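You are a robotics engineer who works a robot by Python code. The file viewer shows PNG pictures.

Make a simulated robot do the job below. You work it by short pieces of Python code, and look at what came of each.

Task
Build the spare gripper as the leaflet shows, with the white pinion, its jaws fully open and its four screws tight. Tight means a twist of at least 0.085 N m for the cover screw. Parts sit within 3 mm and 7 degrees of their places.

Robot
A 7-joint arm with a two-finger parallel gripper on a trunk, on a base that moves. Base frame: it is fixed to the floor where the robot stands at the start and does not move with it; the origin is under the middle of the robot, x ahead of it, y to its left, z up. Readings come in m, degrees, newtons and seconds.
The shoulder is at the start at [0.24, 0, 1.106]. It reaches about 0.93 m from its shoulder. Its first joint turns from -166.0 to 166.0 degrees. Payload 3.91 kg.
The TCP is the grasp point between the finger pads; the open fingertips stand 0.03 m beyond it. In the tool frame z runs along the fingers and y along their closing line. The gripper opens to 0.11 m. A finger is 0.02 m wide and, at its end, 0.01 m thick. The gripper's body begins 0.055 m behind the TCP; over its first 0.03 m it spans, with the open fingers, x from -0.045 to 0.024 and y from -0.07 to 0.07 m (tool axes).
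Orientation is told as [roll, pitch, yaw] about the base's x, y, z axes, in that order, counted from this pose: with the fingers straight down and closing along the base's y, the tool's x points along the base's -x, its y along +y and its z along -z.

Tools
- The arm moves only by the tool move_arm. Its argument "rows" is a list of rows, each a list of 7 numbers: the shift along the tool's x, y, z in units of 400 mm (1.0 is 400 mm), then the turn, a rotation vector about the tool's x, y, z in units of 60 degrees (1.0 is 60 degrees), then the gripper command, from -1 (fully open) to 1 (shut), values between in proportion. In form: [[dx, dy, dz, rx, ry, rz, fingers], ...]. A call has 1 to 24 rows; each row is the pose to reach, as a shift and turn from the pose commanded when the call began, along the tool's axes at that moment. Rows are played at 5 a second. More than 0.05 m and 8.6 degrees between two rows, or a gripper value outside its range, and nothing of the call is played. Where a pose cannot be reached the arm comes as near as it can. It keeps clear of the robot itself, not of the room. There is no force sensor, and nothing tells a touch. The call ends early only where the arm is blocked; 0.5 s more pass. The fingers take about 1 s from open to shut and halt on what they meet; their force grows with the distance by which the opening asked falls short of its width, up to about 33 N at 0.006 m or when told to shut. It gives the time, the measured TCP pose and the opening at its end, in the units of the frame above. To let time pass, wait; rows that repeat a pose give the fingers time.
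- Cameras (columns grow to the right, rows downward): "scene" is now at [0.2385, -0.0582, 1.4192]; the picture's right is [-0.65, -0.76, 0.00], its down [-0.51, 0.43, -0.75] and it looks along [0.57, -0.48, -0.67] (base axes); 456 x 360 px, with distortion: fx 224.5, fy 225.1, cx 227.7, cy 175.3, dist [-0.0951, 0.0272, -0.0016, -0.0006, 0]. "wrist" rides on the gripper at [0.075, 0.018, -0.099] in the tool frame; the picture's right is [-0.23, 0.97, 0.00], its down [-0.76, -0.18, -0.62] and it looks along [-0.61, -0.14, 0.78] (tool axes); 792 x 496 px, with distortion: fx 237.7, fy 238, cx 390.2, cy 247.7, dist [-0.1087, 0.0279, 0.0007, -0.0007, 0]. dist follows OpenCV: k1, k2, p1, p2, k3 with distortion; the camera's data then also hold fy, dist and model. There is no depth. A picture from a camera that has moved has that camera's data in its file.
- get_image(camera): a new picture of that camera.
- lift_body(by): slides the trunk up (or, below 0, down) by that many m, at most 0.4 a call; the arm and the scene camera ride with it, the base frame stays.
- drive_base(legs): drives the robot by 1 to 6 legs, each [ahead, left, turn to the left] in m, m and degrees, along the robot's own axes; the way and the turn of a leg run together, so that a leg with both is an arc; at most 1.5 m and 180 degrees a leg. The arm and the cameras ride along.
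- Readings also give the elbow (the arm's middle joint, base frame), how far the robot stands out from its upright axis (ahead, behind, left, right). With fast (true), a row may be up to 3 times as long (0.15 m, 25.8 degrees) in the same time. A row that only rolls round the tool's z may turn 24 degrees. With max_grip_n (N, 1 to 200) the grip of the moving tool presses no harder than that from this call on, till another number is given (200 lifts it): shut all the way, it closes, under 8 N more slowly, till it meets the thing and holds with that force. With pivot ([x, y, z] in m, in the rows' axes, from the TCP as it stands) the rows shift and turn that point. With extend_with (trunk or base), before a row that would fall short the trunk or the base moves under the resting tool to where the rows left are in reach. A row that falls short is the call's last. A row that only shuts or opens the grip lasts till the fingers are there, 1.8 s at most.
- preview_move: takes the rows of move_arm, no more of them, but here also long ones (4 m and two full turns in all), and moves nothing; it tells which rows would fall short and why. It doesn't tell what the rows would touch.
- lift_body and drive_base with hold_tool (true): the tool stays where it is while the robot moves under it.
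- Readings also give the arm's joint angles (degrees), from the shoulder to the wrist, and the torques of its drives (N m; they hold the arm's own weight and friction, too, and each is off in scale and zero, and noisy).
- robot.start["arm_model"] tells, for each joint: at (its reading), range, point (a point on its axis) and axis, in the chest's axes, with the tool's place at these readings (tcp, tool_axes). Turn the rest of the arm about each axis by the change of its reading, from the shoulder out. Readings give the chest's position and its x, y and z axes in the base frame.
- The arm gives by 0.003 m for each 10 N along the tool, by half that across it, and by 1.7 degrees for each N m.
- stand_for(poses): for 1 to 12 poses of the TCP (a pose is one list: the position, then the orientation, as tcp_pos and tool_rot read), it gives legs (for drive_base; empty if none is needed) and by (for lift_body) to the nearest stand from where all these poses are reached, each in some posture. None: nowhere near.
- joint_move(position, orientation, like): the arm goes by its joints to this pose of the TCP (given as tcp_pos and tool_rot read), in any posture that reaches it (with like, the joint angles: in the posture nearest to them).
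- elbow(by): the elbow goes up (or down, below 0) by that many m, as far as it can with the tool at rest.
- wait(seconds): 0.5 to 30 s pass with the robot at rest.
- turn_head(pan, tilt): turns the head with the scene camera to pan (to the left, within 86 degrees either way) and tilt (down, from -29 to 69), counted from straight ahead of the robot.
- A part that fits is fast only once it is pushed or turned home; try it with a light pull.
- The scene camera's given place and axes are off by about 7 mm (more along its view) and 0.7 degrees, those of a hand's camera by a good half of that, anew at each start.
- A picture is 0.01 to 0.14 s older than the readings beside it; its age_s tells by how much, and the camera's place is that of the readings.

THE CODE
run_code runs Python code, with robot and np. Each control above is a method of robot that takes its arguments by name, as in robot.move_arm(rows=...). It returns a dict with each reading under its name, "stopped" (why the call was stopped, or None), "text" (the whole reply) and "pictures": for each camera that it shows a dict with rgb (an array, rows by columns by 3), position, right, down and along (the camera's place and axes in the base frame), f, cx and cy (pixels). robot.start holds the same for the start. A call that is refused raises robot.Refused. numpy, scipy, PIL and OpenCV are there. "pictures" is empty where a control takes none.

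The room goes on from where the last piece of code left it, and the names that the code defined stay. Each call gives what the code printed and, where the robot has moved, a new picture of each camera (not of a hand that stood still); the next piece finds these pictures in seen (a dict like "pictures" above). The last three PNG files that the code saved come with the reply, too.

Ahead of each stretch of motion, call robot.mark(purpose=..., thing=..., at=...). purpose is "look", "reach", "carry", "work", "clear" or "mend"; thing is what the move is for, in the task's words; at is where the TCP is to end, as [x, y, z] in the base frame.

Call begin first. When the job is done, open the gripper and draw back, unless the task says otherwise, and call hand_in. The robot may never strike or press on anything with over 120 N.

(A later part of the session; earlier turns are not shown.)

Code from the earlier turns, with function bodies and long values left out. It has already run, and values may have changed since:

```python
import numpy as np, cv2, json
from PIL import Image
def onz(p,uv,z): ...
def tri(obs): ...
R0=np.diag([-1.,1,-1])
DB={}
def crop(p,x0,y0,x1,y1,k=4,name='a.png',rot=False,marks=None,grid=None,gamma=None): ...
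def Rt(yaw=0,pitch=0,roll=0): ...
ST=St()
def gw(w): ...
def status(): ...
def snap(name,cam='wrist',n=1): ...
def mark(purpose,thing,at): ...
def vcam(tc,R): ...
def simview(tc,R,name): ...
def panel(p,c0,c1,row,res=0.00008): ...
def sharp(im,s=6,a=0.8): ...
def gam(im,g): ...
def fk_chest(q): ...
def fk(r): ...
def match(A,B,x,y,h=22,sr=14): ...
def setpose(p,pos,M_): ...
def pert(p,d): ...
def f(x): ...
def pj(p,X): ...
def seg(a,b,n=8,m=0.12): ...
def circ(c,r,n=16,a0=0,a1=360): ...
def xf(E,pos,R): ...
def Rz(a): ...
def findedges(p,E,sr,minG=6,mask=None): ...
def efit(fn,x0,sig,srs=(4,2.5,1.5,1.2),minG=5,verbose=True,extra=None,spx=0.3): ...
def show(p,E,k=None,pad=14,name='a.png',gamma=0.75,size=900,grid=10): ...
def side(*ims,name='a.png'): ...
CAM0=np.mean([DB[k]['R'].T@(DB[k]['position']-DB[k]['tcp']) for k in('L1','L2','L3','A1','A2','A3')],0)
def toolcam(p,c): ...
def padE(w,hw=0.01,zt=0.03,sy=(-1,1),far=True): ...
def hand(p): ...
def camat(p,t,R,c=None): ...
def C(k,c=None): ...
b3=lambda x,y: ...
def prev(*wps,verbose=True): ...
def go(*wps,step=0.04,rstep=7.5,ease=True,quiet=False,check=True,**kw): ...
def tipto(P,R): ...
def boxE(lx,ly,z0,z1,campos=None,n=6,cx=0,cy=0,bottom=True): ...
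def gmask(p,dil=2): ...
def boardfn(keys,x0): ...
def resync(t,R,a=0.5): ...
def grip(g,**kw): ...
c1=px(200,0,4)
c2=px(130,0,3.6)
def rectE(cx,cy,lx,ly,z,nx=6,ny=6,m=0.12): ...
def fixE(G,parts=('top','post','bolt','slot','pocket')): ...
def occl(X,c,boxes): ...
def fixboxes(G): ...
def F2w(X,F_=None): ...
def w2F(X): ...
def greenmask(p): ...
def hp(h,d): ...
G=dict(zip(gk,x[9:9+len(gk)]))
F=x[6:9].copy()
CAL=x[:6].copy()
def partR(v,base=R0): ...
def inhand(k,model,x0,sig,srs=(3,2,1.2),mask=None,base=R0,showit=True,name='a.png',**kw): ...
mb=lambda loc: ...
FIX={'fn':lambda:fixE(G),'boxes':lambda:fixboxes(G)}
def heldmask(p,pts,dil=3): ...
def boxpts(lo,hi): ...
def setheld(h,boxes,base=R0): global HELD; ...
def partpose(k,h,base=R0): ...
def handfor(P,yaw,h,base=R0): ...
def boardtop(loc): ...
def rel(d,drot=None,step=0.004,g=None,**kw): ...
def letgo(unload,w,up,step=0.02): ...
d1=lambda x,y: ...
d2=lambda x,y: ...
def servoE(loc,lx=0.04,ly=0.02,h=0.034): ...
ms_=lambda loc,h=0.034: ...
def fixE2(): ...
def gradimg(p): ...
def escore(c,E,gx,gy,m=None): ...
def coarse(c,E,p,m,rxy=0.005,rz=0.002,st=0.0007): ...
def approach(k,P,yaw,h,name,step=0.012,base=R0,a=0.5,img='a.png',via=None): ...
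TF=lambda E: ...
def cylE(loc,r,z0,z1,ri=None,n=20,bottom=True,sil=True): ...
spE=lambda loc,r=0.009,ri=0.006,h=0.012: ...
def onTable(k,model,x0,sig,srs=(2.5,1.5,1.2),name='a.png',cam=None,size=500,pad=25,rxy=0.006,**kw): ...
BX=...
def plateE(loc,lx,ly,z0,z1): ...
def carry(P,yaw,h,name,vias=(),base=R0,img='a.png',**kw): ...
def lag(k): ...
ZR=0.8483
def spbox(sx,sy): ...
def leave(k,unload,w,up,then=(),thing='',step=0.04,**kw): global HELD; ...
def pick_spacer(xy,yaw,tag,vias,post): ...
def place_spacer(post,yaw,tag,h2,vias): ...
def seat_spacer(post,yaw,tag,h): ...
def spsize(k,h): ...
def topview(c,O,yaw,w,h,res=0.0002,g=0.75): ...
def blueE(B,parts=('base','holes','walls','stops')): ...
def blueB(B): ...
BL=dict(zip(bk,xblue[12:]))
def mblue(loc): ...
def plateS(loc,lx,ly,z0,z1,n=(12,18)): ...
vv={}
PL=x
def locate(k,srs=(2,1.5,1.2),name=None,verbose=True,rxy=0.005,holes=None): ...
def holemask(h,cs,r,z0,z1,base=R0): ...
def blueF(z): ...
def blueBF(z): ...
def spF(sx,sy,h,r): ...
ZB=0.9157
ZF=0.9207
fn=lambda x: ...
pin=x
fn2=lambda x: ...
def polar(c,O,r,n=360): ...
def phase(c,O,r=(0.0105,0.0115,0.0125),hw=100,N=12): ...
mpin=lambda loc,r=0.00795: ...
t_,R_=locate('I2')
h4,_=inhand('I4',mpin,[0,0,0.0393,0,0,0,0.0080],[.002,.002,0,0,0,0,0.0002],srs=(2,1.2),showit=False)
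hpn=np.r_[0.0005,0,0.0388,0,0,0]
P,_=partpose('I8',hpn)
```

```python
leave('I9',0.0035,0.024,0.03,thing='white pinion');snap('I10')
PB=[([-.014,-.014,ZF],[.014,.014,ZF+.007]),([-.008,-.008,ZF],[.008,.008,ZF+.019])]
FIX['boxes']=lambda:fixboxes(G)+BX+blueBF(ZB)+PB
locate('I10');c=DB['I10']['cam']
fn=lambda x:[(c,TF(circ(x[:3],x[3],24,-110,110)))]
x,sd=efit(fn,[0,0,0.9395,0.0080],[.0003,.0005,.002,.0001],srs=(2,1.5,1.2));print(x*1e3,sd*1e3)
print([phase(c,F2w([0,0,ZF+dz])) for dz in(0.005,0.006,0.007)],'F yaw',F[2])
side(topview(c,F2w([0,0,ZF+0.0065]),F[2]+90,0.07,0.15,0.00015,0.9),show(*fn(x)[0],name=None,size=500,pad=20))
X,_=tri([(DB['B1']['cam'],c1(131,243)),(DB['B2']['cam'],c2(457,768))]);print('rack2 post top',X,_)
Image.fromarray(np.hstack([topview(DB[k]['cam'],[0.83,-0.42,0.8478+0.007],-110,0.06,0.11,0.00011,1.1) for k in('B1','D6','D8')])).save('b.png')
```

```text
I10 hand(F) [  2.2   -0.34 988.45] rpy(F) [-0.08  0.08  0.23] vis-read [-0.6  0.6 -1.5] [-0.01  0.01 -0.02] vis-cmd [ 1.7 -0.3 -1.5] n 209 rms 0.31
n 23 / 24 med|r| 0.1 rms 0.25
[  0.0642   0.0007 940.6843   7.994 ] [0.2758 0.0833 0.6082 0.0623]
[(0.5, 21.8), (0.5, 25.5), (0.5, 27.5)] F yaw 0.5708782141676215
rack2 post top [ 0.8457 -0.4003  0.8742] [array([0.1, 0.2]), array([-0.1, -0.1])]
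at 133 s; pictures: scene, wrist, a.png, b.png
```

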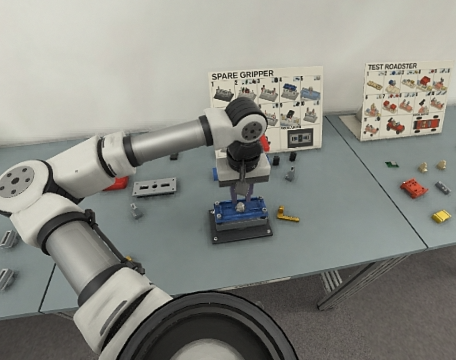

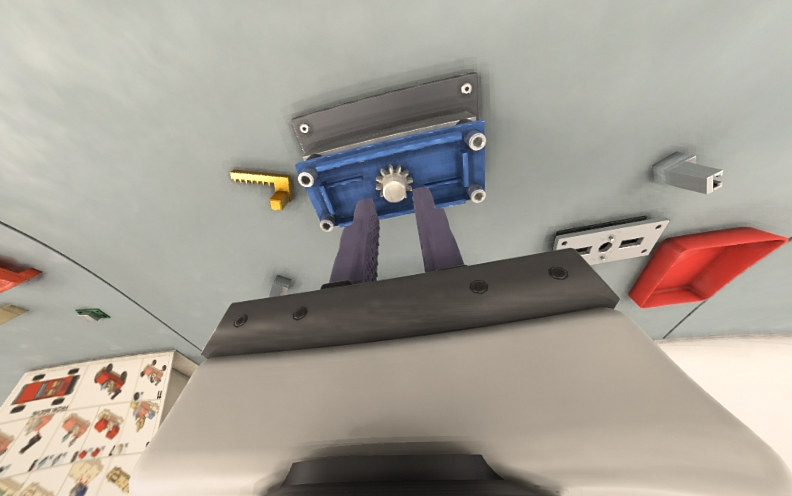

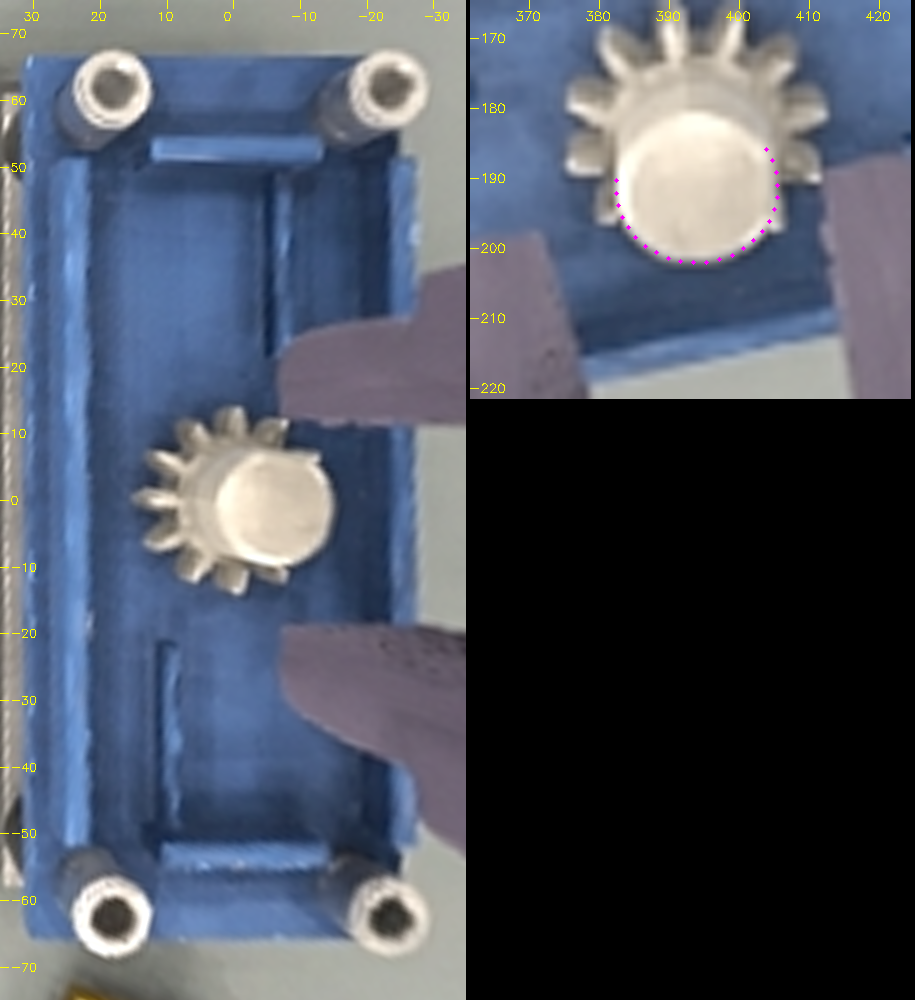

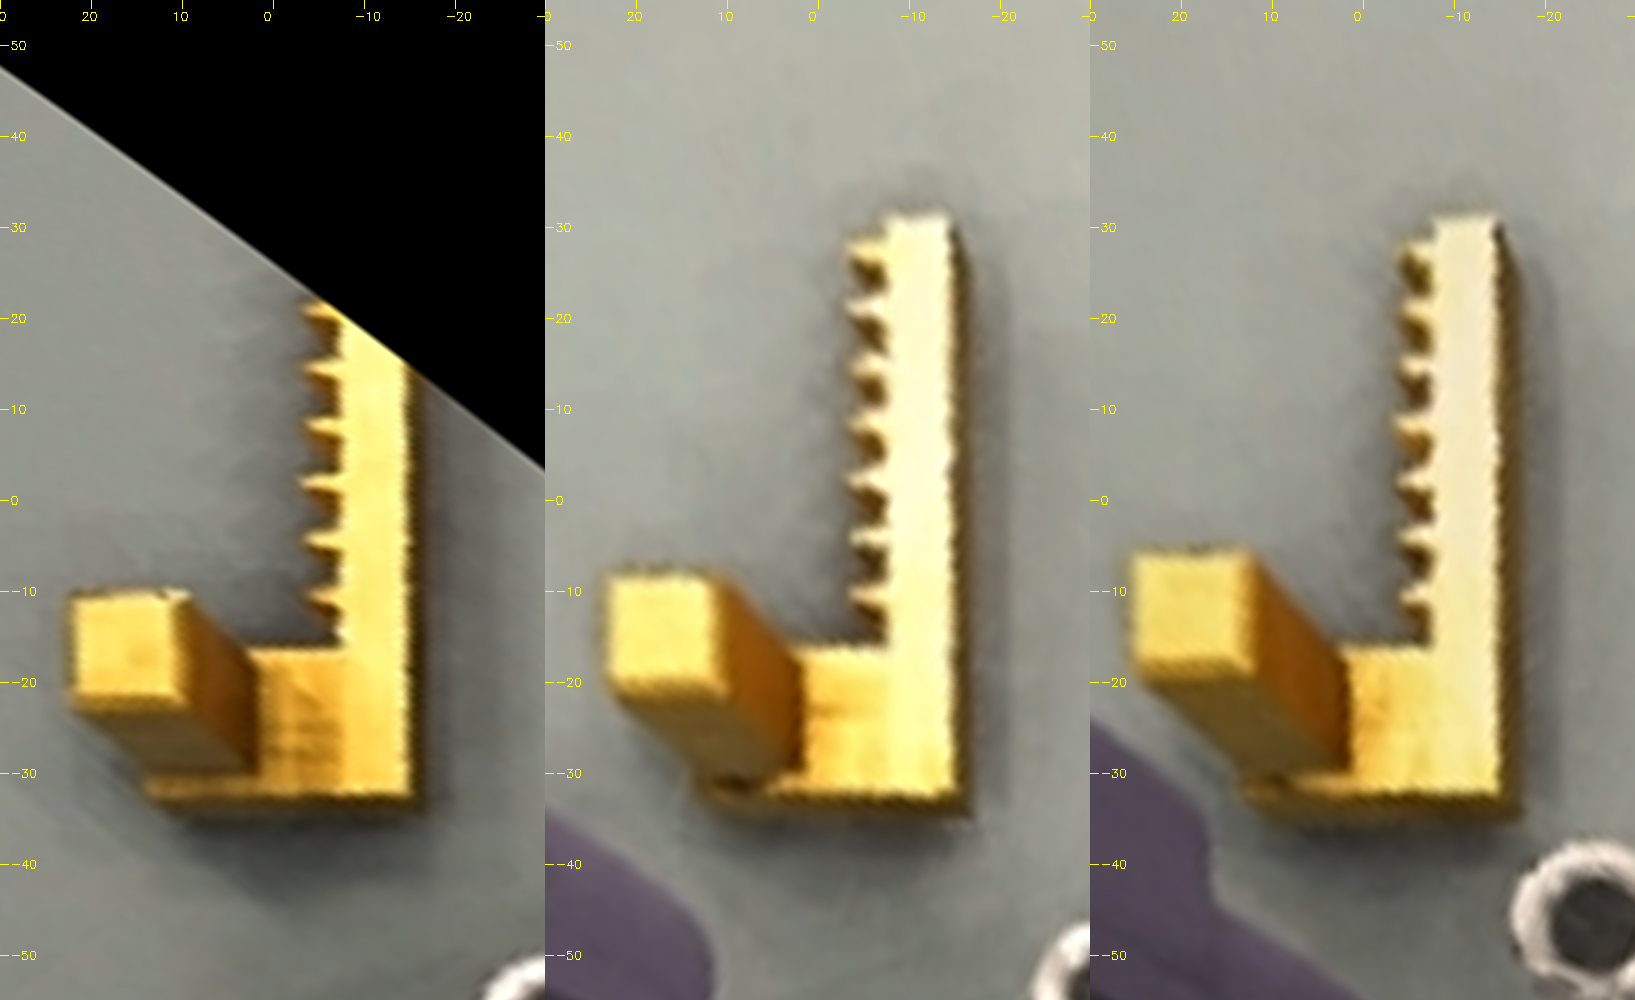

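```python
RK=dict(h=0.007,x0=-0.008,x1=0.008,L=0.0552,yo=-0.0222,yi=-0.015,yf=0.007,pw=0.006,hp=0.0264)
def rackE(K,loc=None):
    h=K['h'];P=[(K['x0'],K['yo']),(K['L'],K['yo']),(K['L'],K['yi']),(K['x1'],K['yi']),(K['x1'],K['yf']),(K['x0'],K['yf'])]
    n=[22,3,0,6,0,12];E=[]
    for i in range(6):
        a,b=P[i],P[(i+1)%6]
        if n[i]:
            E.append(seg([*a,h],[*b,h],n[i],0.08 if n[i]>5 else 0.25))
            if loc is not None:
                nn=np.array([b[1]-a[1],a[0]-b[0]]);nn/=np.linalg.norm(nn)
                if nn@(loc[:2]-a)>0.02: E.append(seg([*a,0],[*b,0],n[i],0.08 if n[i]>5 else 0.25))
    for k in range(6): E.append(seg([0.0154+k*0.00628,K['yi'],h],[0.0174+k*0.00628,K['yi'],h],1,0.5))
    E.append(seg([K['x1'],K['yf'],h],[K['x0'],K['yf'],h],5))
    E.append(boxE(2*K['pw'],2*K['pw'],h,K['hp'],loc if loc is not None else [0,0,1],5,bottom=False))
    return np.vstack(E)
RB_=[([-.0057,-.0057,0],[.0057,.0057,0.026]),([-.0077,-.0219,0],[.0077,.0067,.0066]),([0,-.0219,0],[.055,-.0153,.0066])]
def mrack(loc,K=None):
    E=rackE(RK if K is None else K,loc);return E[~occl(rackE(RK,loc)[:,:3],loc,RB_)]
O=np.array([0.83,-0.42,0.8478])+Rz(-110)@[-0.024,0.0075,0];ks=['B1','B2','D6','D8','E5','I5','I10'];rk=list(RK)
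locs={k:Rz(110)@(DB[k]['cam']['position']-O) for k in ks}
def fn(x):
    K=dict(zip(rk,x[4:]));out=[]
    for k in ks:
        E=xf(mrack(locs[k],K),x[:3],Rz(x[3]));out.append((DB[k]['cam'],E[vv[k]],mm[k]))
    return out
vv={k:~occl(w2F(xf(mrack(locs[k]),O,Rz(-110))[:,:3]),w2F(DB[k]['cam']['position']),fixboxes(G)+BX+(blueBF(ZB) if k[0]=='I' else [])) for k in ks};mm={k:gmask(DB[k]) for k in ks}
x,sd=efit(fn,np.r_[O,-110,list(RK.values())],np.r_[.002,.002,.001,2,[0.001]*len(rk)],srs=(2,1.5,1.2));print(x[:4],sd[:4]);print({k:(round(float(v)*1e3,2),round(float(e)*1e3,2)) for k,v,e in zip(rk,x[4:],sd[4:])});xr2=x.copy()
it=fn(x);side(*[show(*it[i][:2],name=None,size=520,pad=8,gamma=1) for i in(0,2,3)])
# tooth positions along the bar
K=dict(zip(rk,x[4:]))
for k in('D6','D8','B2','I10'):
    s_=np.arange(0.0105,0.0545,0.0001);v=0
    for y in(-0.014,-0.013,-0.012):
        uv=pj(DB[k]['cam'],np.c_[s_,0*s_+y,0*s_+K['h']-0.0003]@Rz(x[3]).T+x[:3]);v=v+cv2.remap(DB[k]['rgb'][...,:2].astype(np.float32).mean(2),uv[:,:1].astype(np.float32),uv[:,1:].astype(np.float32),cv2.INTER_CUBIC)[:,0]
    z=((v-v.mean())*np.exp(2j*np.pi*s_/0.006283)).mean();print(k,'tooth at',np.angle(z)/2/np.pi*6.283%6.283+6.283*6)
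Image.fromarray(np.hstack([topview(DB[k]['cam'],F2w([0,0.035*s_,ZF+0.004]),F[2]+90,0.06,0.06,0.0001,0.8) for k,s_ in(('H9',-1),('H9',1),('I10',1))])).save('b.png')
```

```text
n 662 / 801 med|r| 0.12 rms 0.25
[   0.845    -0.3991    0.8479 -109.8334] [0.0001 0.0002 0.0002 0.0736]
{'h': (7.67, 0.1), 'x0': (-7.77, 0.2), 'x1': (8.19, 0.21), 'L': (55.22, 0.24), 'yo': (-21.98, 0.22), 'yi': (-14.7, 0.22), 'yf': (6.88, 0.3), 'pw': (5.82, 0.03), 'hp': (28.5, 0.41)}
D6 tooth at 39.507731698718004
D8 tooth at 39.39973855037821
B2 tooth at 39.498209828076476
I10 tooth at 39.44641256753993
at 133 s; pictures: a.png, b.png
```

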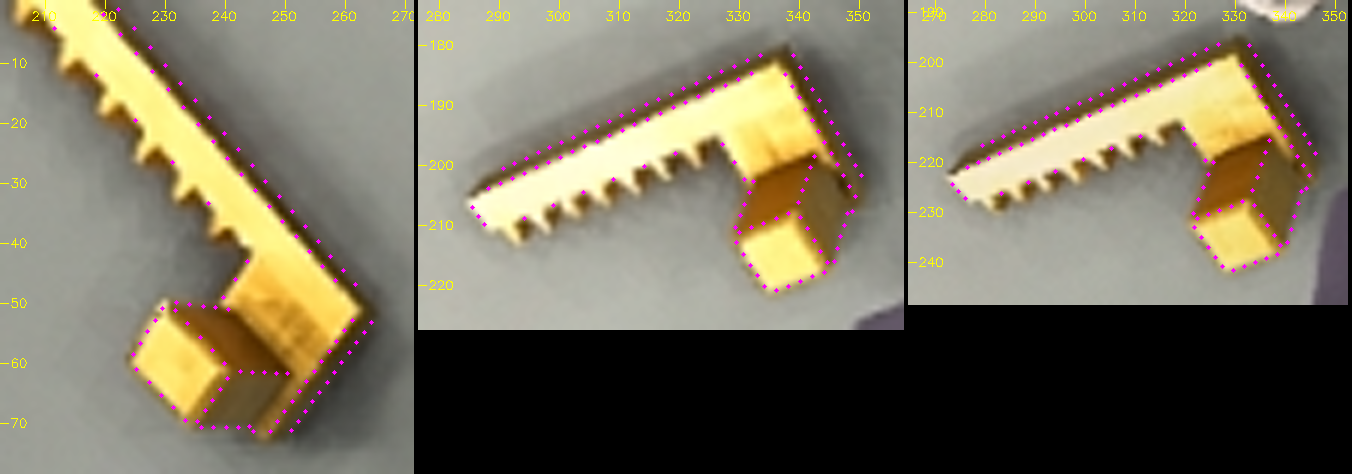

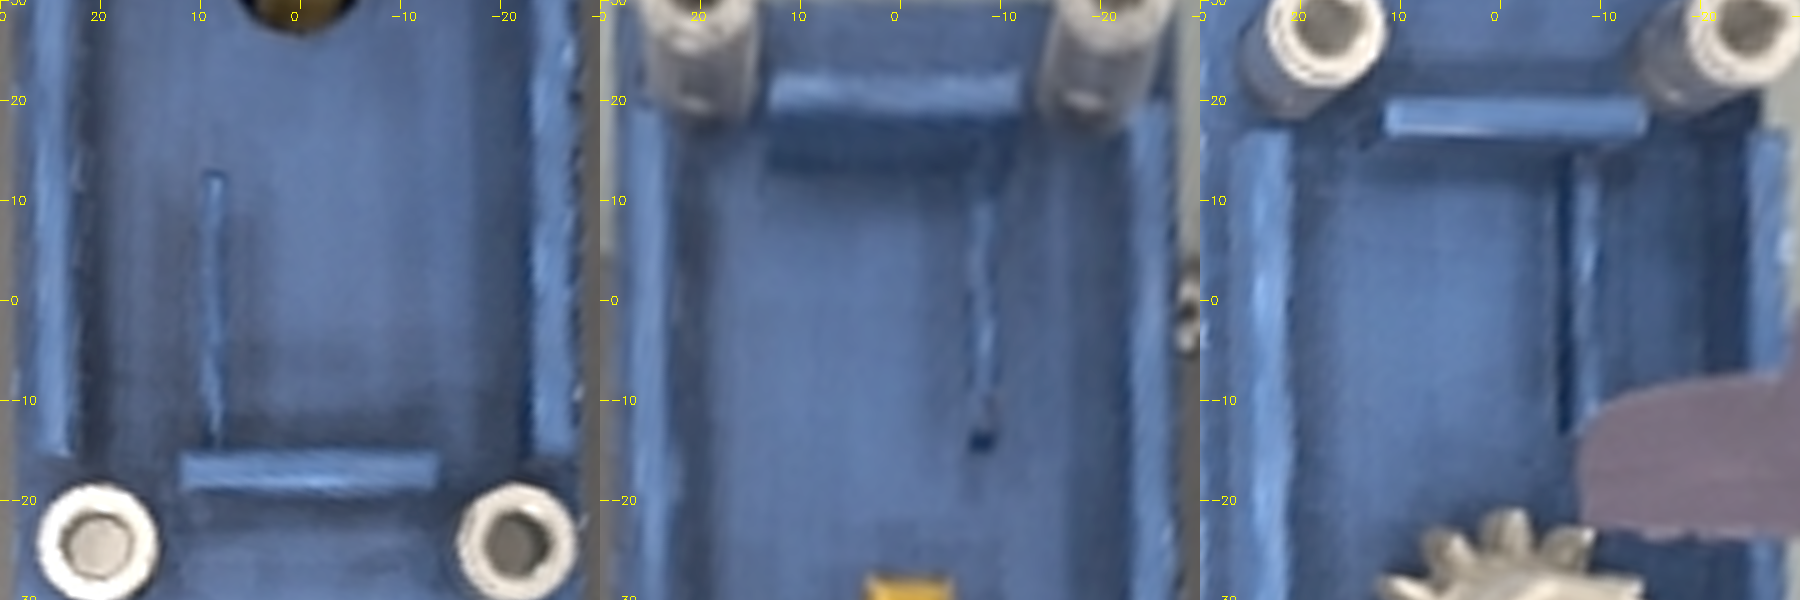

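```python
RK=dict(zip(rk,xr2[4:]));RB_=[([-.0056,-.0056,0],[.0056,.0056,0.028]),([-.0075,-.0217,0],[.0079,.0066,.0073]),([0,-.0217,0],[.055,-.015,.0073])]
resync(*DB['I10']['loc'])
Rg=Rt(70.2);t=tipto([0.845,-0.3991,0.892],Rg);mark('reach','rack',t-[0,0,0.031])
go(([0.838,-0.36,0.99],Rt(50),gw(0.03)),(t+[0,0,0.045],Rg),(t,));snap('J1')
xr,_=onTable('J1',mrack,[0.845,-0.3991,ZR,-109.8],[.003,.003,.002,2],size=700)
```

```text
t 135.5 tcp [ 0.8457 -0.4002  0.9256] rpy [ 0.1   0.3  70.35] w 0.0288 err_mm [ 0.7 -1.1  3.6] rot [-0.25  0.2   0.15] stop None
   q [-28.2, 96.7, 93.0, 119.1, 85.3, 83.9, 19.2] tau [0.01, 12.23, -9.42, -0.08, 0.21, -0.05, -0.02] elbow [ 0.812 -0.04   1.163]
n 79 / 87 med|r| 0.19 rms 0.4
J1 pos [ 845.23 -398.98  848.79] yaw -109.63 dims [] sd [0.07 0.14 0.38] 0.13
at 135 s; pictures: scene, wrist, a.png
```

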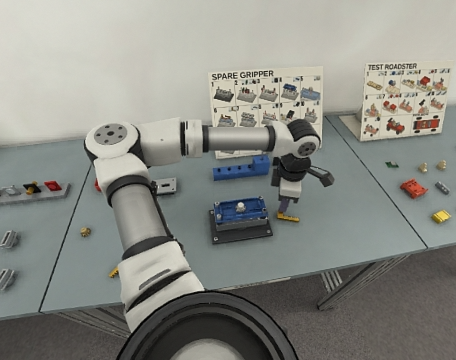

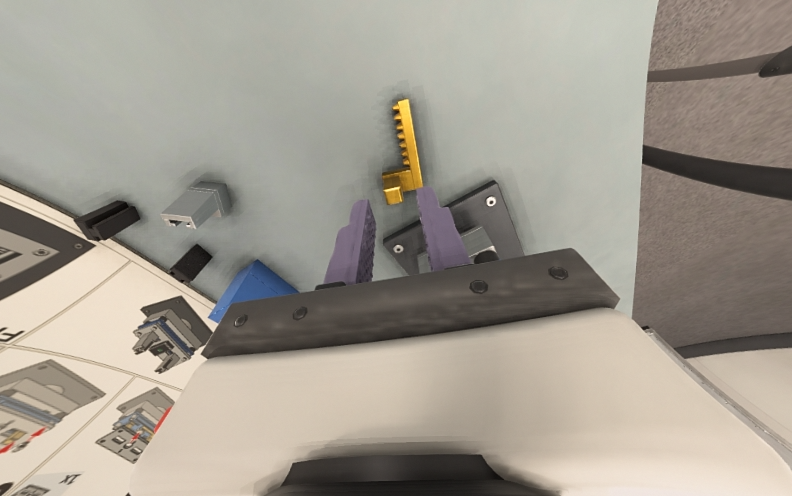

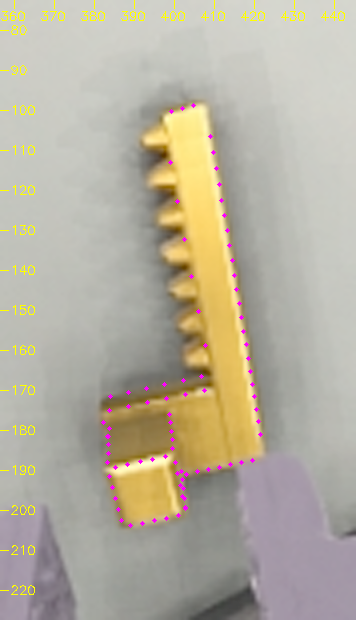

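```python
resync(*hand(DB['J1']),a=0.3)
Rg=Rt(70.35);t=tipto([0.8452,-0.399,ZR+0.0122],Rg)
go((t,Rg,gw(0.022)),step=0.012);snap('J2');z0=hand(DB['J2'])[0][2]-ZR;print(z0)
B180=R0@Rz(180)
h2,i2=inhand('J2',mrack,[0,0,z0,0,0,0],[.002,.002,0.001,.3,.3,1],srs=(4,2,1.2),showit=False,base=B180)
assert abs(h2[1])<0.003 and abs(h2[0])<0.003
grip(1);snap('J3')
mark('carry','rack',F2w([0,0.042,0.963]))
go((t+[0,0,0.045],),step=0.02);snap('J4')
h4,i4=inhand('J4',mrack,np.r_[h2[0],0,h2[2],0,0,0],[.002,.002,0.0005,1,1,2],srs=(3,2,1.2),showit=False,base=B180);side(i2,i4)
```

```text
t 136.8 tcp [ 0.8445 -0.3996  0.8915] rpy [ 0.2   0.3  70.35] w 0.0218 err_mm [-0.7 -0.6  1. ] rot [-0.22  0.29 -0.  ] stop None
   q [-27.8, 94.4, 97.1, 118.9, 89.3, 81.5, 18.9] tau [-0.38, 12.71, -9.33, 0.45, 0.23, -0.07, 0.02] elbow [ 0.816 -0.04   1.148]
0.04164956775123774
n 73 / 87 med|r| 0.19 rms 0.44
J2 pos [-0.4945 -0.4197 41.9628] rot [0.05 0.22 0.18] [] sd [0.11 0.09 0.24] [0.23 0.23 0.13]
grip 0.0113 None t 137.5
t 138.8 tcp [ 0.8456 -0.4009  0.9356] rpy [ 0.2   0.3  70.35] w 0.0113 err_mm [ 0.4 -1.9  0.1] rot [-0.22  0.29 -0.  ] stop None
   q [-28.1, 97.6, 92.0, 118.9, 84.0, 84.4, 19.4] tau [-0.31, 13.09, -9.76, -0.33, 0.09, 0.03, -0.02] elbow [ 0.809 -0.043  1.171]
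n 50 / 87 med|r| 0.15 rms 0.39
J4 pos [-0.6841 -0.0031 41.5461] rot [0.34 0.85 0.2 ] [] sd [0.13 0.12 0.28] [0.56 0.29 0.14]
at 139 s; pictures: scene, wrist, a.png
```

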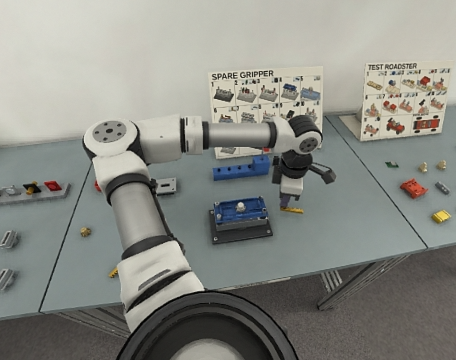

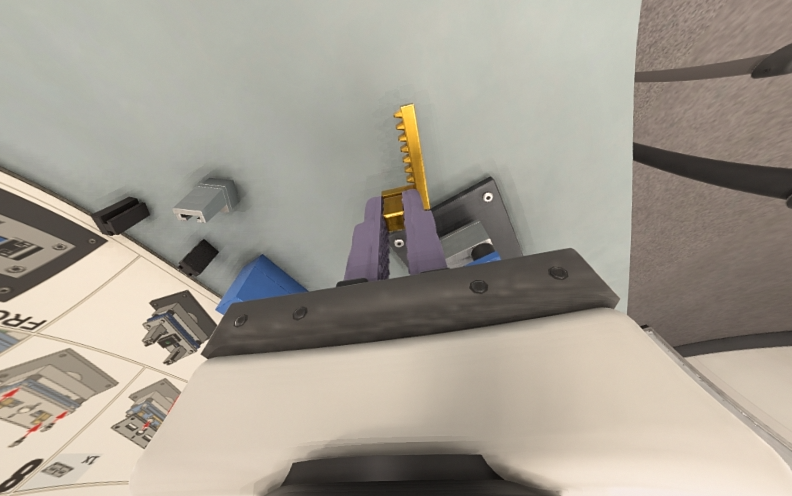

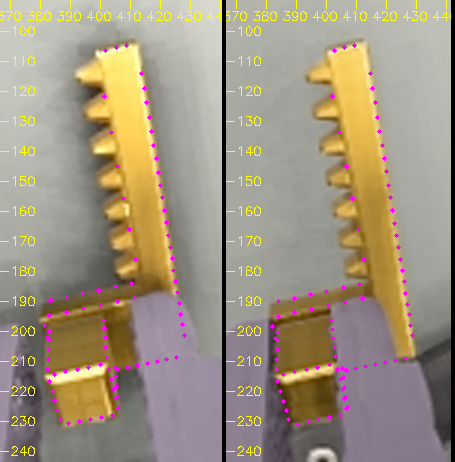

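```python
hr=np.r_[-0.0006,0,0.0417,0.1,0.3,0.2];RKB=[([-.008,-.022,0],[.008,.007,.008]),([0,-.022,0],[.056,-.0105,.008]),([-.006,-.006,0],[.006,.006,.029])]
setheld(hr,RKB,B180)
def blueFix(): return xf(np.vstack([blueE(BL,('base','walls','stops'))]),[0,-0.0001,ZB],Rz(90))
FIX['fn']=lambda loc:np.vstack([fixE(G,('post','bolt')),fixE(G,('bolt',)),plateS(loc,*PL),blueFix(),circ([0,0,0.9405],0.008,16)])
carry([0,0.042,ZF+0.024],-90,hr,'J5',vias=[([0.84,-0.385,0.995],Rt(73)),([0.829,-0.25,0.998],)],base=B180)
h5,i5=inhand('J5',mrack,hr,[.001,.001,0.0005,1,1,1],srs=(2,1.2),showit=False,base=B180)
show(toolcam(DB['J5'],CAL),xf(mrack(partR(h5[3:6],B180).T@(CAM0+CAL[:3]-h5[:3])),h5[:3],partR(h5[3:6],B180)),size=1200,name='b.png',gamma=1)
```

```text
J5 hand(F) [  0.63  39.88 985.36] rpy(F) [ 0.3   0.47 89.92] vis-read [ 1.7 -0.1 -1.7] [ 0.02  0.08 -0.03] vis-cmd [ 0.6 -1.7 -1. ] n 225 rms 0.37
  part(F) mm [  0.41  40.14 943.66] rpy [ -0.2   -0.17 -89.88]
n 47 / 87 med|r| 0.09 rms 0.29
J5 pos [-0.3005 -0.1714 41.5051] rot [0.79 0.11 0.04] [] sd [0.14 0.12 0.27] [0.78 0.31 0.13]
at 141 s; pictures: scene, wrist, a.png, b.png
```

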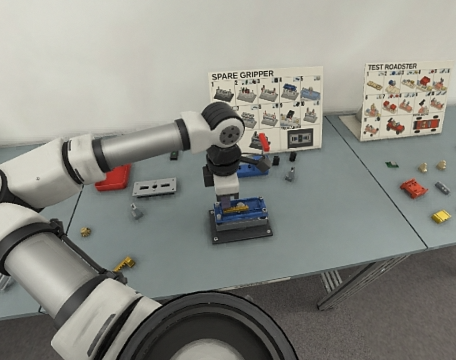

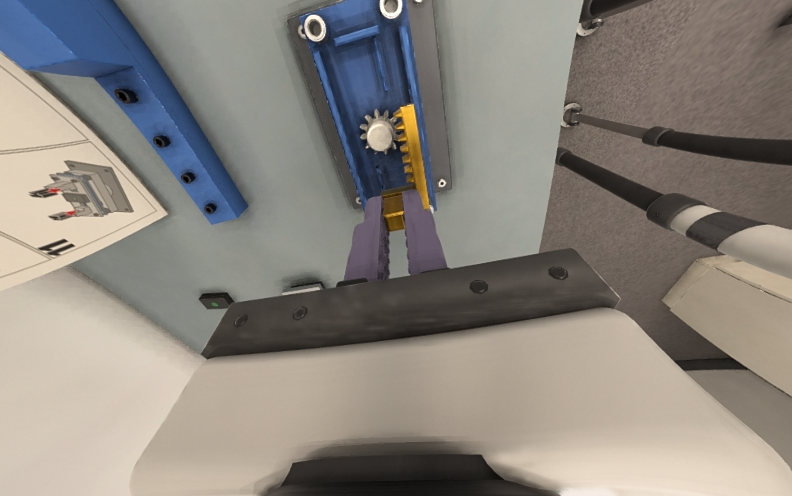

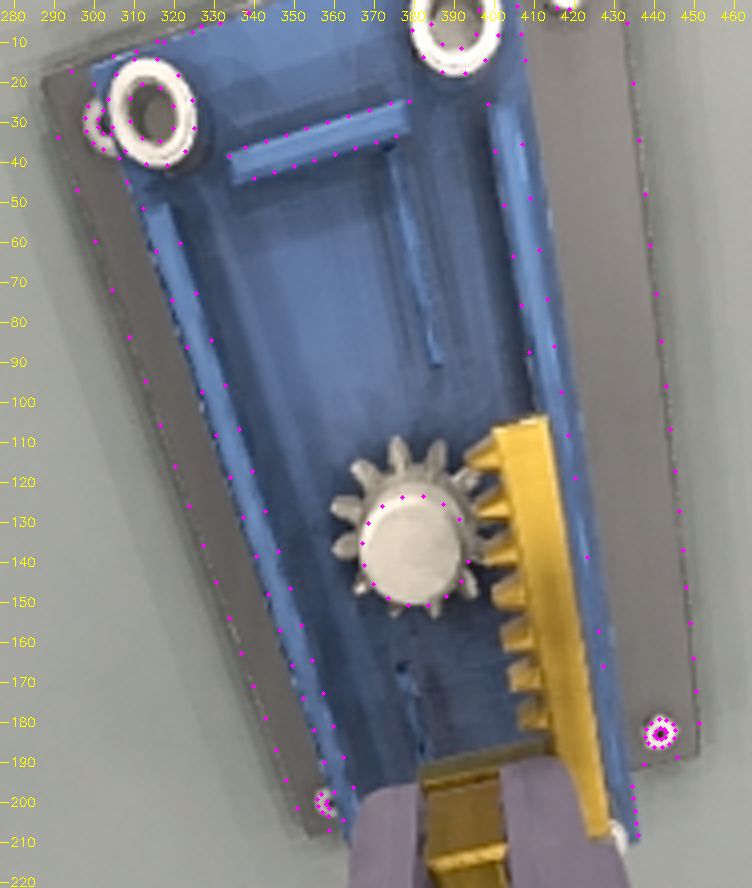

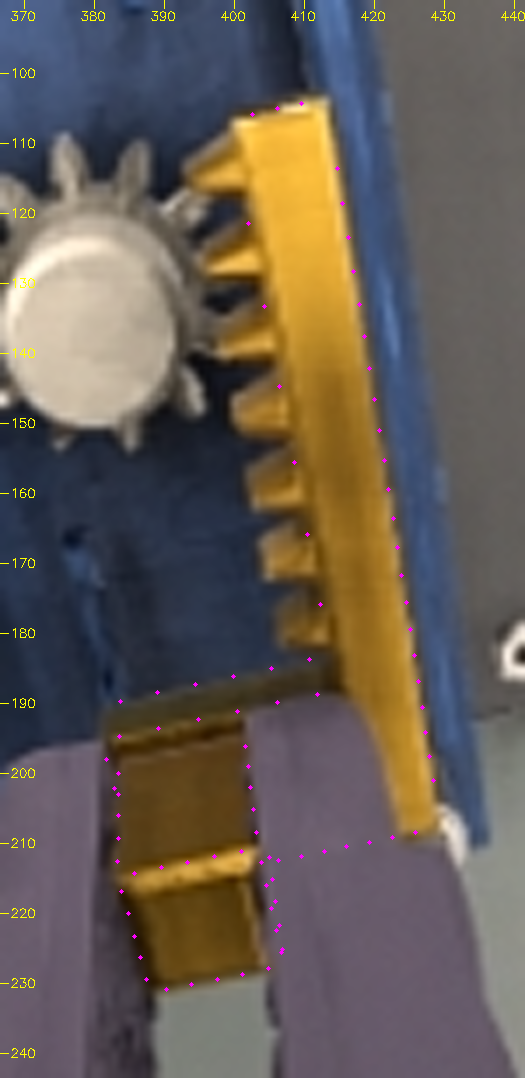

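```python
hr=np.r_[-0.0004,-0.0001,0.0416,0.1,0.2,0.1]
approach('J5',[0.0003,0.0421,ZF+0.011],-90,hr,'J6',step=0.006,base=B180,img=None)
P,Rp=partpose('J6',hr,B180)
side(topview(DB['J6']['cam'],F2w([0,0.015,ZF+0.007]),F[2]+90,0.06,0.085,0.0001,0.9),topview(DB['J6']['cam'],F2w([0,0.015,P[2]+0.0077]),F[2]+90,0.06,0.085,0.0001,0.9))
```

```text
J6 hand(F) [ -0.37  42.33 972.28] rpy(F) [ 0.16  0.39 89.92] vis-read [ 1.   0.7 -1.5] [ 0.01 -0.02  0.02] vis-cmd [-0.6  0.5 -1. ] n 201 rms 0.39
   tau [-0.27, 11.11, -8.97, -1.05, 0.11, 0.05, 0.08] w 0.0113
  part(F) mm [ -0.38  42.45 930.68] rpy [ -0.06  -0.19 -89.98]
  part(F) mm [ -0.38  42.45 930.68] rpy [ -0.06  -0.19 -89.98]
at 142 s; pictures: scene, wrist, a.png
```

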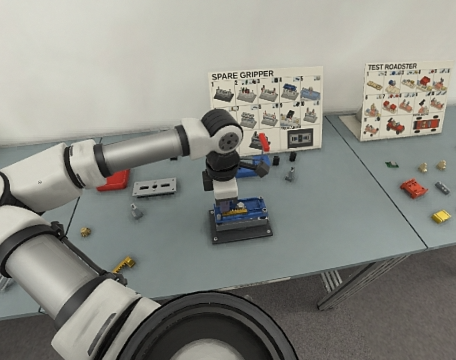

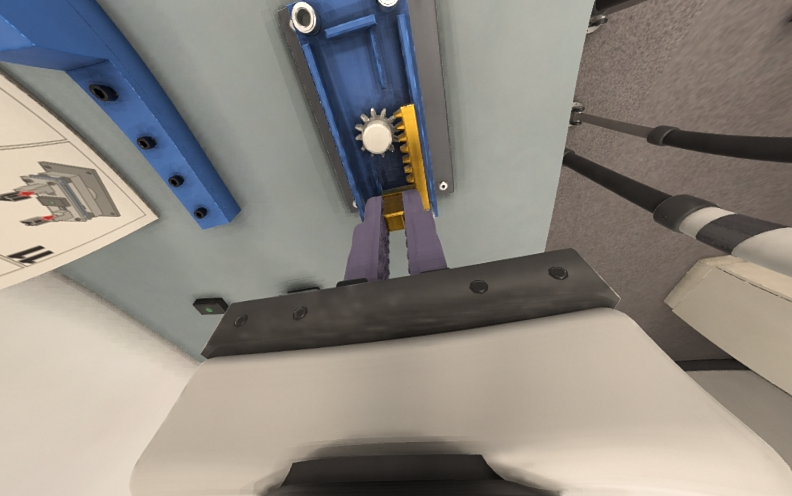

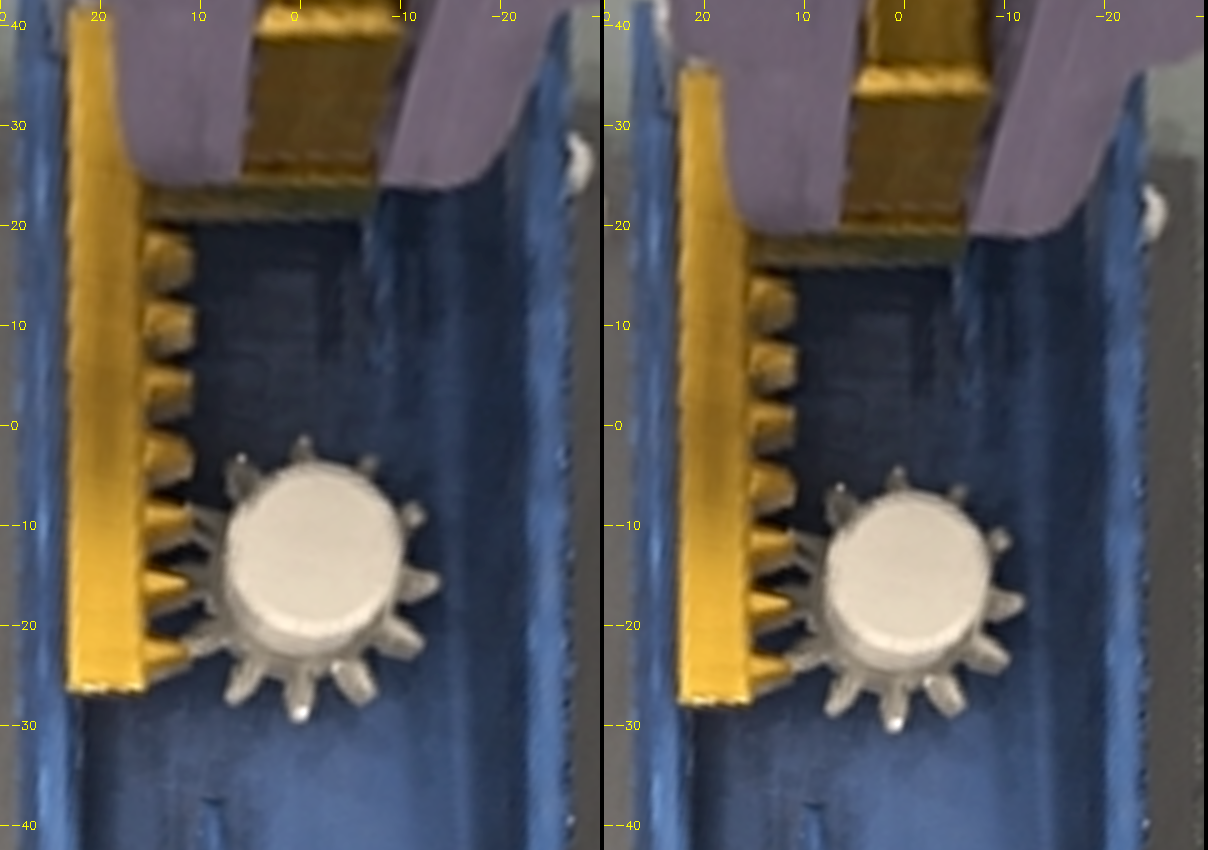

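```python
go((ST.p+Rz(F[2])@[0.0007,-0.0003,0],),(ST.p+Rz(F[2])@[0.0007,-0.0003,-0.005],),step=0.0015,check=False)
snap('J7');locate('J7');P,_=partpose('J7',hr,B180);h7,i7=inhand('J7',mrack,hr,[.001,.001,0.0005,1,2,1],srs=(2,1.2),showit=False,base=B180)
if P[2]<0.9267:
    rel([-P[0],0.0422-P[1],-(P[2]-ZF)-0.0018],step=0.002);snap('J8');locate('J8');P,_=partpose('J8',hr,B180);h8,i8=inhand('J8',mrack,hr,[.001,.001,0.0005,1,2,1],srs=(2,1.2),showit=False,base=B180)
    side(topview(DB['J8']['cam'],F2w([0,0.015,ZF+0.0075]),F[2]+90,0.06,0.085,0.0001,0.9))
```

```text
t 142.9 tcp [ 0.8295 -0.2299  0.9697] rpy [ 0.1   0.4  90.45] w 0.0113 err_mm [0.3 0.2 1.4] rot [-0.2  -0.   -0.02] stop None
   q [-58.9, 98.9, 85.0, 132.4, 79.9, 87.4, 15.8] tau [-0.06, 10.73, -8.66, -0.65, 0.18, -0.04, 0.02] elbow [0.692 0.108 1.183]
J7 hand(F) [  0.99  42.38 967.99] rpy(F) [ 0.12  0.32 89.92] vis-read [ 1.4  0.7 -1.3] [ 0.12 -0.03  0.08] vis-cmd [ 0.   0.8 -0.3] n 199 rms 0.39
  part(F) mm [  1.    42.54 926.39] rpy [ -0.02  -0.12 -89.98]
n 46 / 87 med|r| 0.11 rms 0.24
J7 pos [-0.2316 -0.1308 41.4275] rot [ 0.2   0.12 -0.1 ] [] sd [0.12 0.12 0.24] [0.75 0.28 0.14]
t 144.0 tcp [ 0.8297 -0.2289  0.9644] rpy [ 0.2   0.4  90.45] w 0.0113 err_mm [1.5 1.4 3.6] rot [-0.2   0.1  -0.02] stop None
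   q [-59.0, 98.6, 85.7, 132.7, 80.6, 87.0, 15.7] tau [0.26, 9.71, -5.89, -0.48, 0.14, -0.08, -0.01] elbow [0.693 0.112 1.177]
J8 hand(F) [  0.02  42.35 962.99] rpy(F) [ 0.15  0.22 89.95] vis-read [ 0.6 -0.7 -0.7] [ 0.18 -0.03  0.02] vis-cmd [0.  1.1 2.2] n 195 rms 0.44
  part(F) mm [  0.01  42.59 921.39] rpy [ -0.05  -0.02 -89.95]
n 45 / 87 med|r| 0.07 rms 0.32
J8 pos [-0.3233 -0.0599 41.6028] rot [-0.01  0.18  0.01] [] sd [0.14 0.12 0.26] [0.76 0.33 0.13]
at 144 s; pictures: scene, wrist, a.png
```

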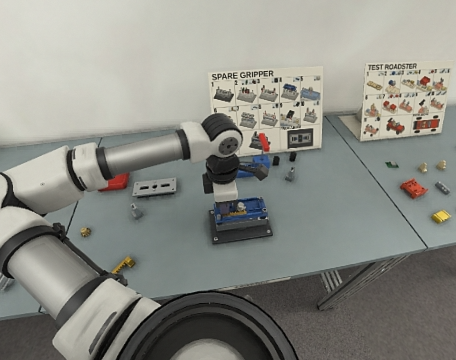

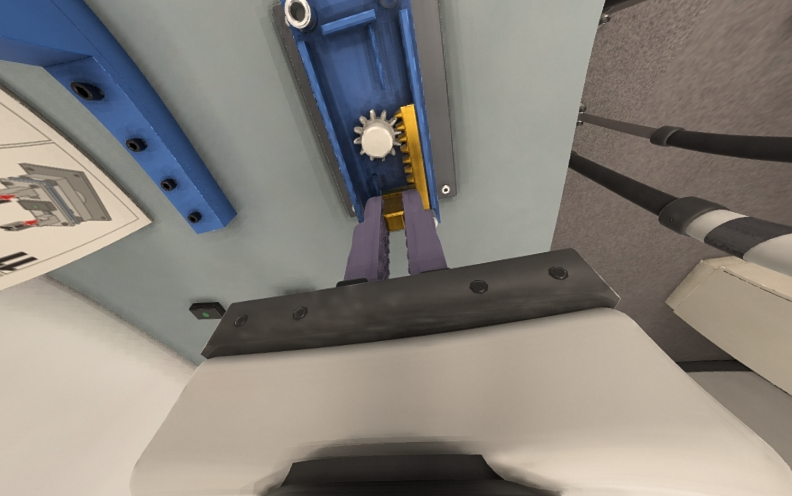

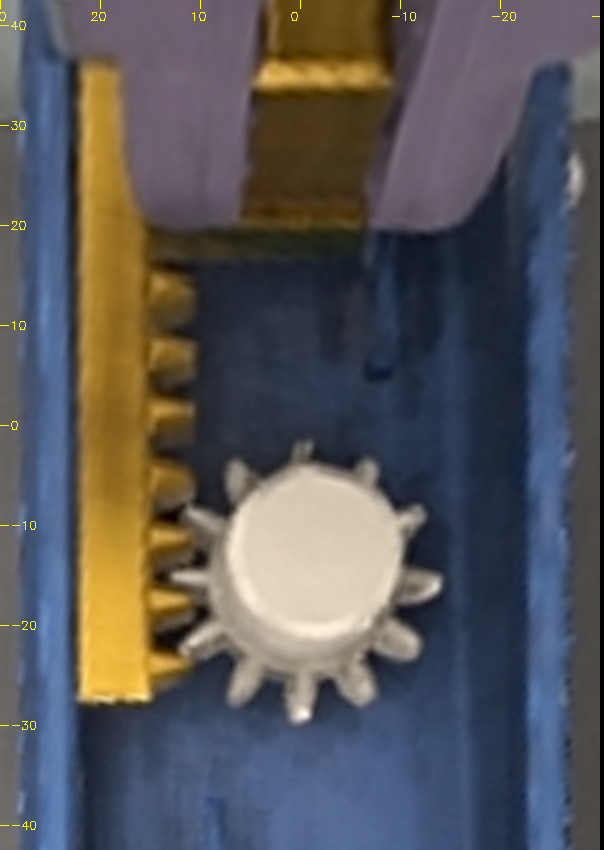

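```python
ZF=0.9212
a=onz(C('I4'),(538,108),ZR+0.028);b=onz(C('I4'),(527,136),ZR+0.0077);c_=onz(C('I4'),(612,78),ZR+0.0077);yw=np.degrees(np.arctan2(*(c_-b)[1::-1]));print(a,yw)
xr,_=onTable('I4',mrack,[a[0],a[1],ZR,yw],[.003,.003,.001,4],name=None,srs=(4,2,1.2));xr1=xr
leave('J8',0.002,0.021,0.035,thing='rack');snap('J9');locate('J9');resync(*DB['J9']['loc'])
Rg=Rt(xr[3]%360-90);t=tipto([xr[0],xr[1],0.892],Rg);mark('reach','rack',t-[0,0,0.031])
go((t+[0.01,-0.04,0.06],Rg,gw(0.03)),(t+[0,0,0.02],),(t,));snap('K1')
xr,_=onTable('K1',mrack,xr,[.003,.003,.002,2],size=700)
```

```text
[0.745  0.025  0.8763] 135.59547282665133
n 85 / 96 med|r| 0.16 rms 0.32
I4 pos [745.91  27.44 848.29] yaw 138.19 dims [] sd [0.05 0.19 0.3 ] 0.12
J9 hand(F) [ -0.1  42.3 997. ] rpy(F) [ 0.17  0.25 89.92] vis-read [ 1.3  0.1 -0.8] [ 0.11 -0.07 -0.01] vis-cmd [-0.1  1.1 -0.8] n 271 rms 0.35
t 148.4 tcp [0.7468 0.0287 0.9217] rpy [ 0.    0.1  48.25] w 0.0301 err_mm [ 0.9  1.3 -0.3] rot [-0.07  0.07  0.06] stop None
   q [-105.7, 86.9, 86.5, 135.9, 89.6, 94.5, 101.9] tau [-0.13, 11.34, -8.57, 0.6, 0.18, 0.02, -0.03] elbow [0.42  0.177 1.098]
n 63 / 82 med|r| 0.21 rms 0.34
K1 pos [744.98  27.35 849.43] yaw 138.12 dims [] sd [0.15 0.15 0.39] 0.15
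at 148 s; pictures: scene, wrist, a.png
```

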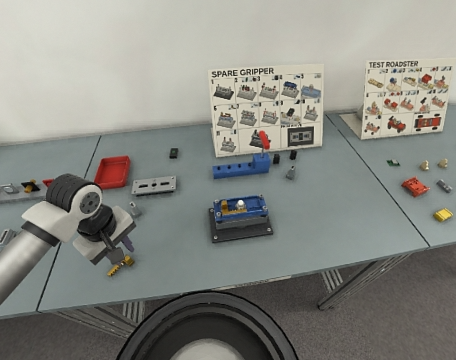

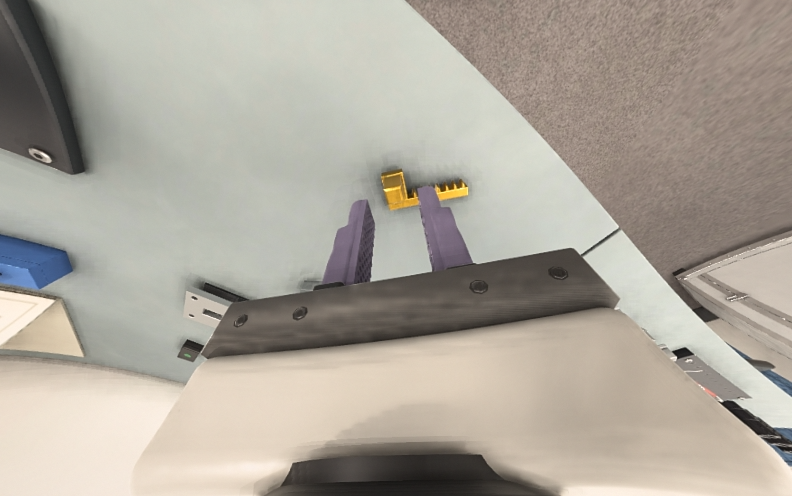

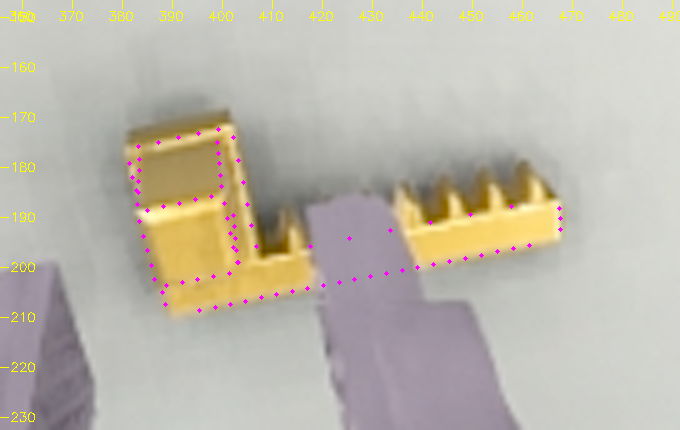

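```python
resync(*hand(DB['K1']),a=0.3)
Rg=Rt(48.1);t=tipto([0.7452,0.0274,ZR+0.0125],Rg)
go((t,Rg,gw(0.022)),step=0.012);snap('K2');z0=hand(DB['K2'])[0][2]-ZR;print(z0)
B90=R0@Rz(90)
h2,i2=inhand('K2',mrack,[0,0,z0,0,0,0],[.002,.002,0.001,.3,.3,1],srs=(4,2,1.2),showit=False,base=B90)
assert abs(h2[1])<0.003 and abs(h2[0])<0.003
grip(1);snap('K3')
h3,i3=inhand('K3',mrack,np.r_[h2[0],0,h2[2],0,0,0],[.002,.002,0.0005,1,1,2],srs=(3,2,1.2),showit=False,base=B90)
mark('carry','rack',F2w([0,-0.042,0.963]))
hr=np.r_[h3[:3],0,0,h3[5]];setheld(hr,RKB,B90)
RB1=[([-.022,.0346,ZF],[.007,.0504,ZF+.0075]),([-.022,-.0126,ZF],[-.0105,.05,ZF+.0075]),([-.006,.0366,ZF],[.006,.0486,ZF+.0285])]
FIX['boxes']=lambda:fixboxes(G)+BX+blueBF(ZB)+PB+RB1
carry([0,-0.042,ZF+0.024],90,hr,'K4',vias=[(t+[0,-0.005,0.05],Rg),([0.79,-0.10,1.005],Rt(28)),([0.828,-0.30,1.008],)],base=B90)
h5,i5=inhand('K4',mrack,hr,[.001,.001,0.0005,1,1,1],srs=(2,1.2),showit=False,base=B90);side(i2,i3,i5,name='b.png')
```

```text
t 149.6 tcp [0.7462 0.0272 0.8906] rpy [-0.1   0.   48.05] w 0.0222 err_mm [ 1.  -0.2 -0.2] rot [-0.07 -0.07 -0.05] stop None
   q [-106.1, 85.2, 91.5, 136.2, 94.4, 92.3, 101.9] tau [-0.35, 10.4, -8.16, 1.02, 0.2, -0.1, 0.09] elbow [0.416 0.176 1.084]
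0.042569825973368225
n 67 / 82 med|r| 0.17 rms 0.34
K2 pos [-0.3365  0.2102 41.4288] rot [ 0.08  0.2  -0.48] [] sd [0.25 0.06 0.38] [0.17 0.18 0.17]
grip 0.0113 None t 150.7
n 32 / 82 med|r| 0.12 rms 0.27
K3 pos [-0.544  -0.0508 41.5602] rot [ 0.26  0.12 -0.44] [] sd [0.28 0.39 0.43] [0.31 0.91 0.64]
K4 hand(F) [ -3.59 -42.38 986.31] rpy(F) [ 0.17 -0.03  0.69] vis-read [-0.8  0.8 -1.5] [0.13 0.01 0.03] vis-cmd [-3.  -0.5 -0.5] n 259 rms 0.4
  part(F) mm [ -3.02 -42.3  944.75] rpy [-0.03 -0.17 90.26]
n 27 / 82 med|r| 0.14 rms 0.22
K4 pos [-0.6313 -0.3249 41.7854] rot [-0.21  0.44 -0.41] [] sd [0.3  0.34 0.44] [0.32 0.79 0.54]
at 154 s; pictures: scene, wrist, a.png, b.png
```

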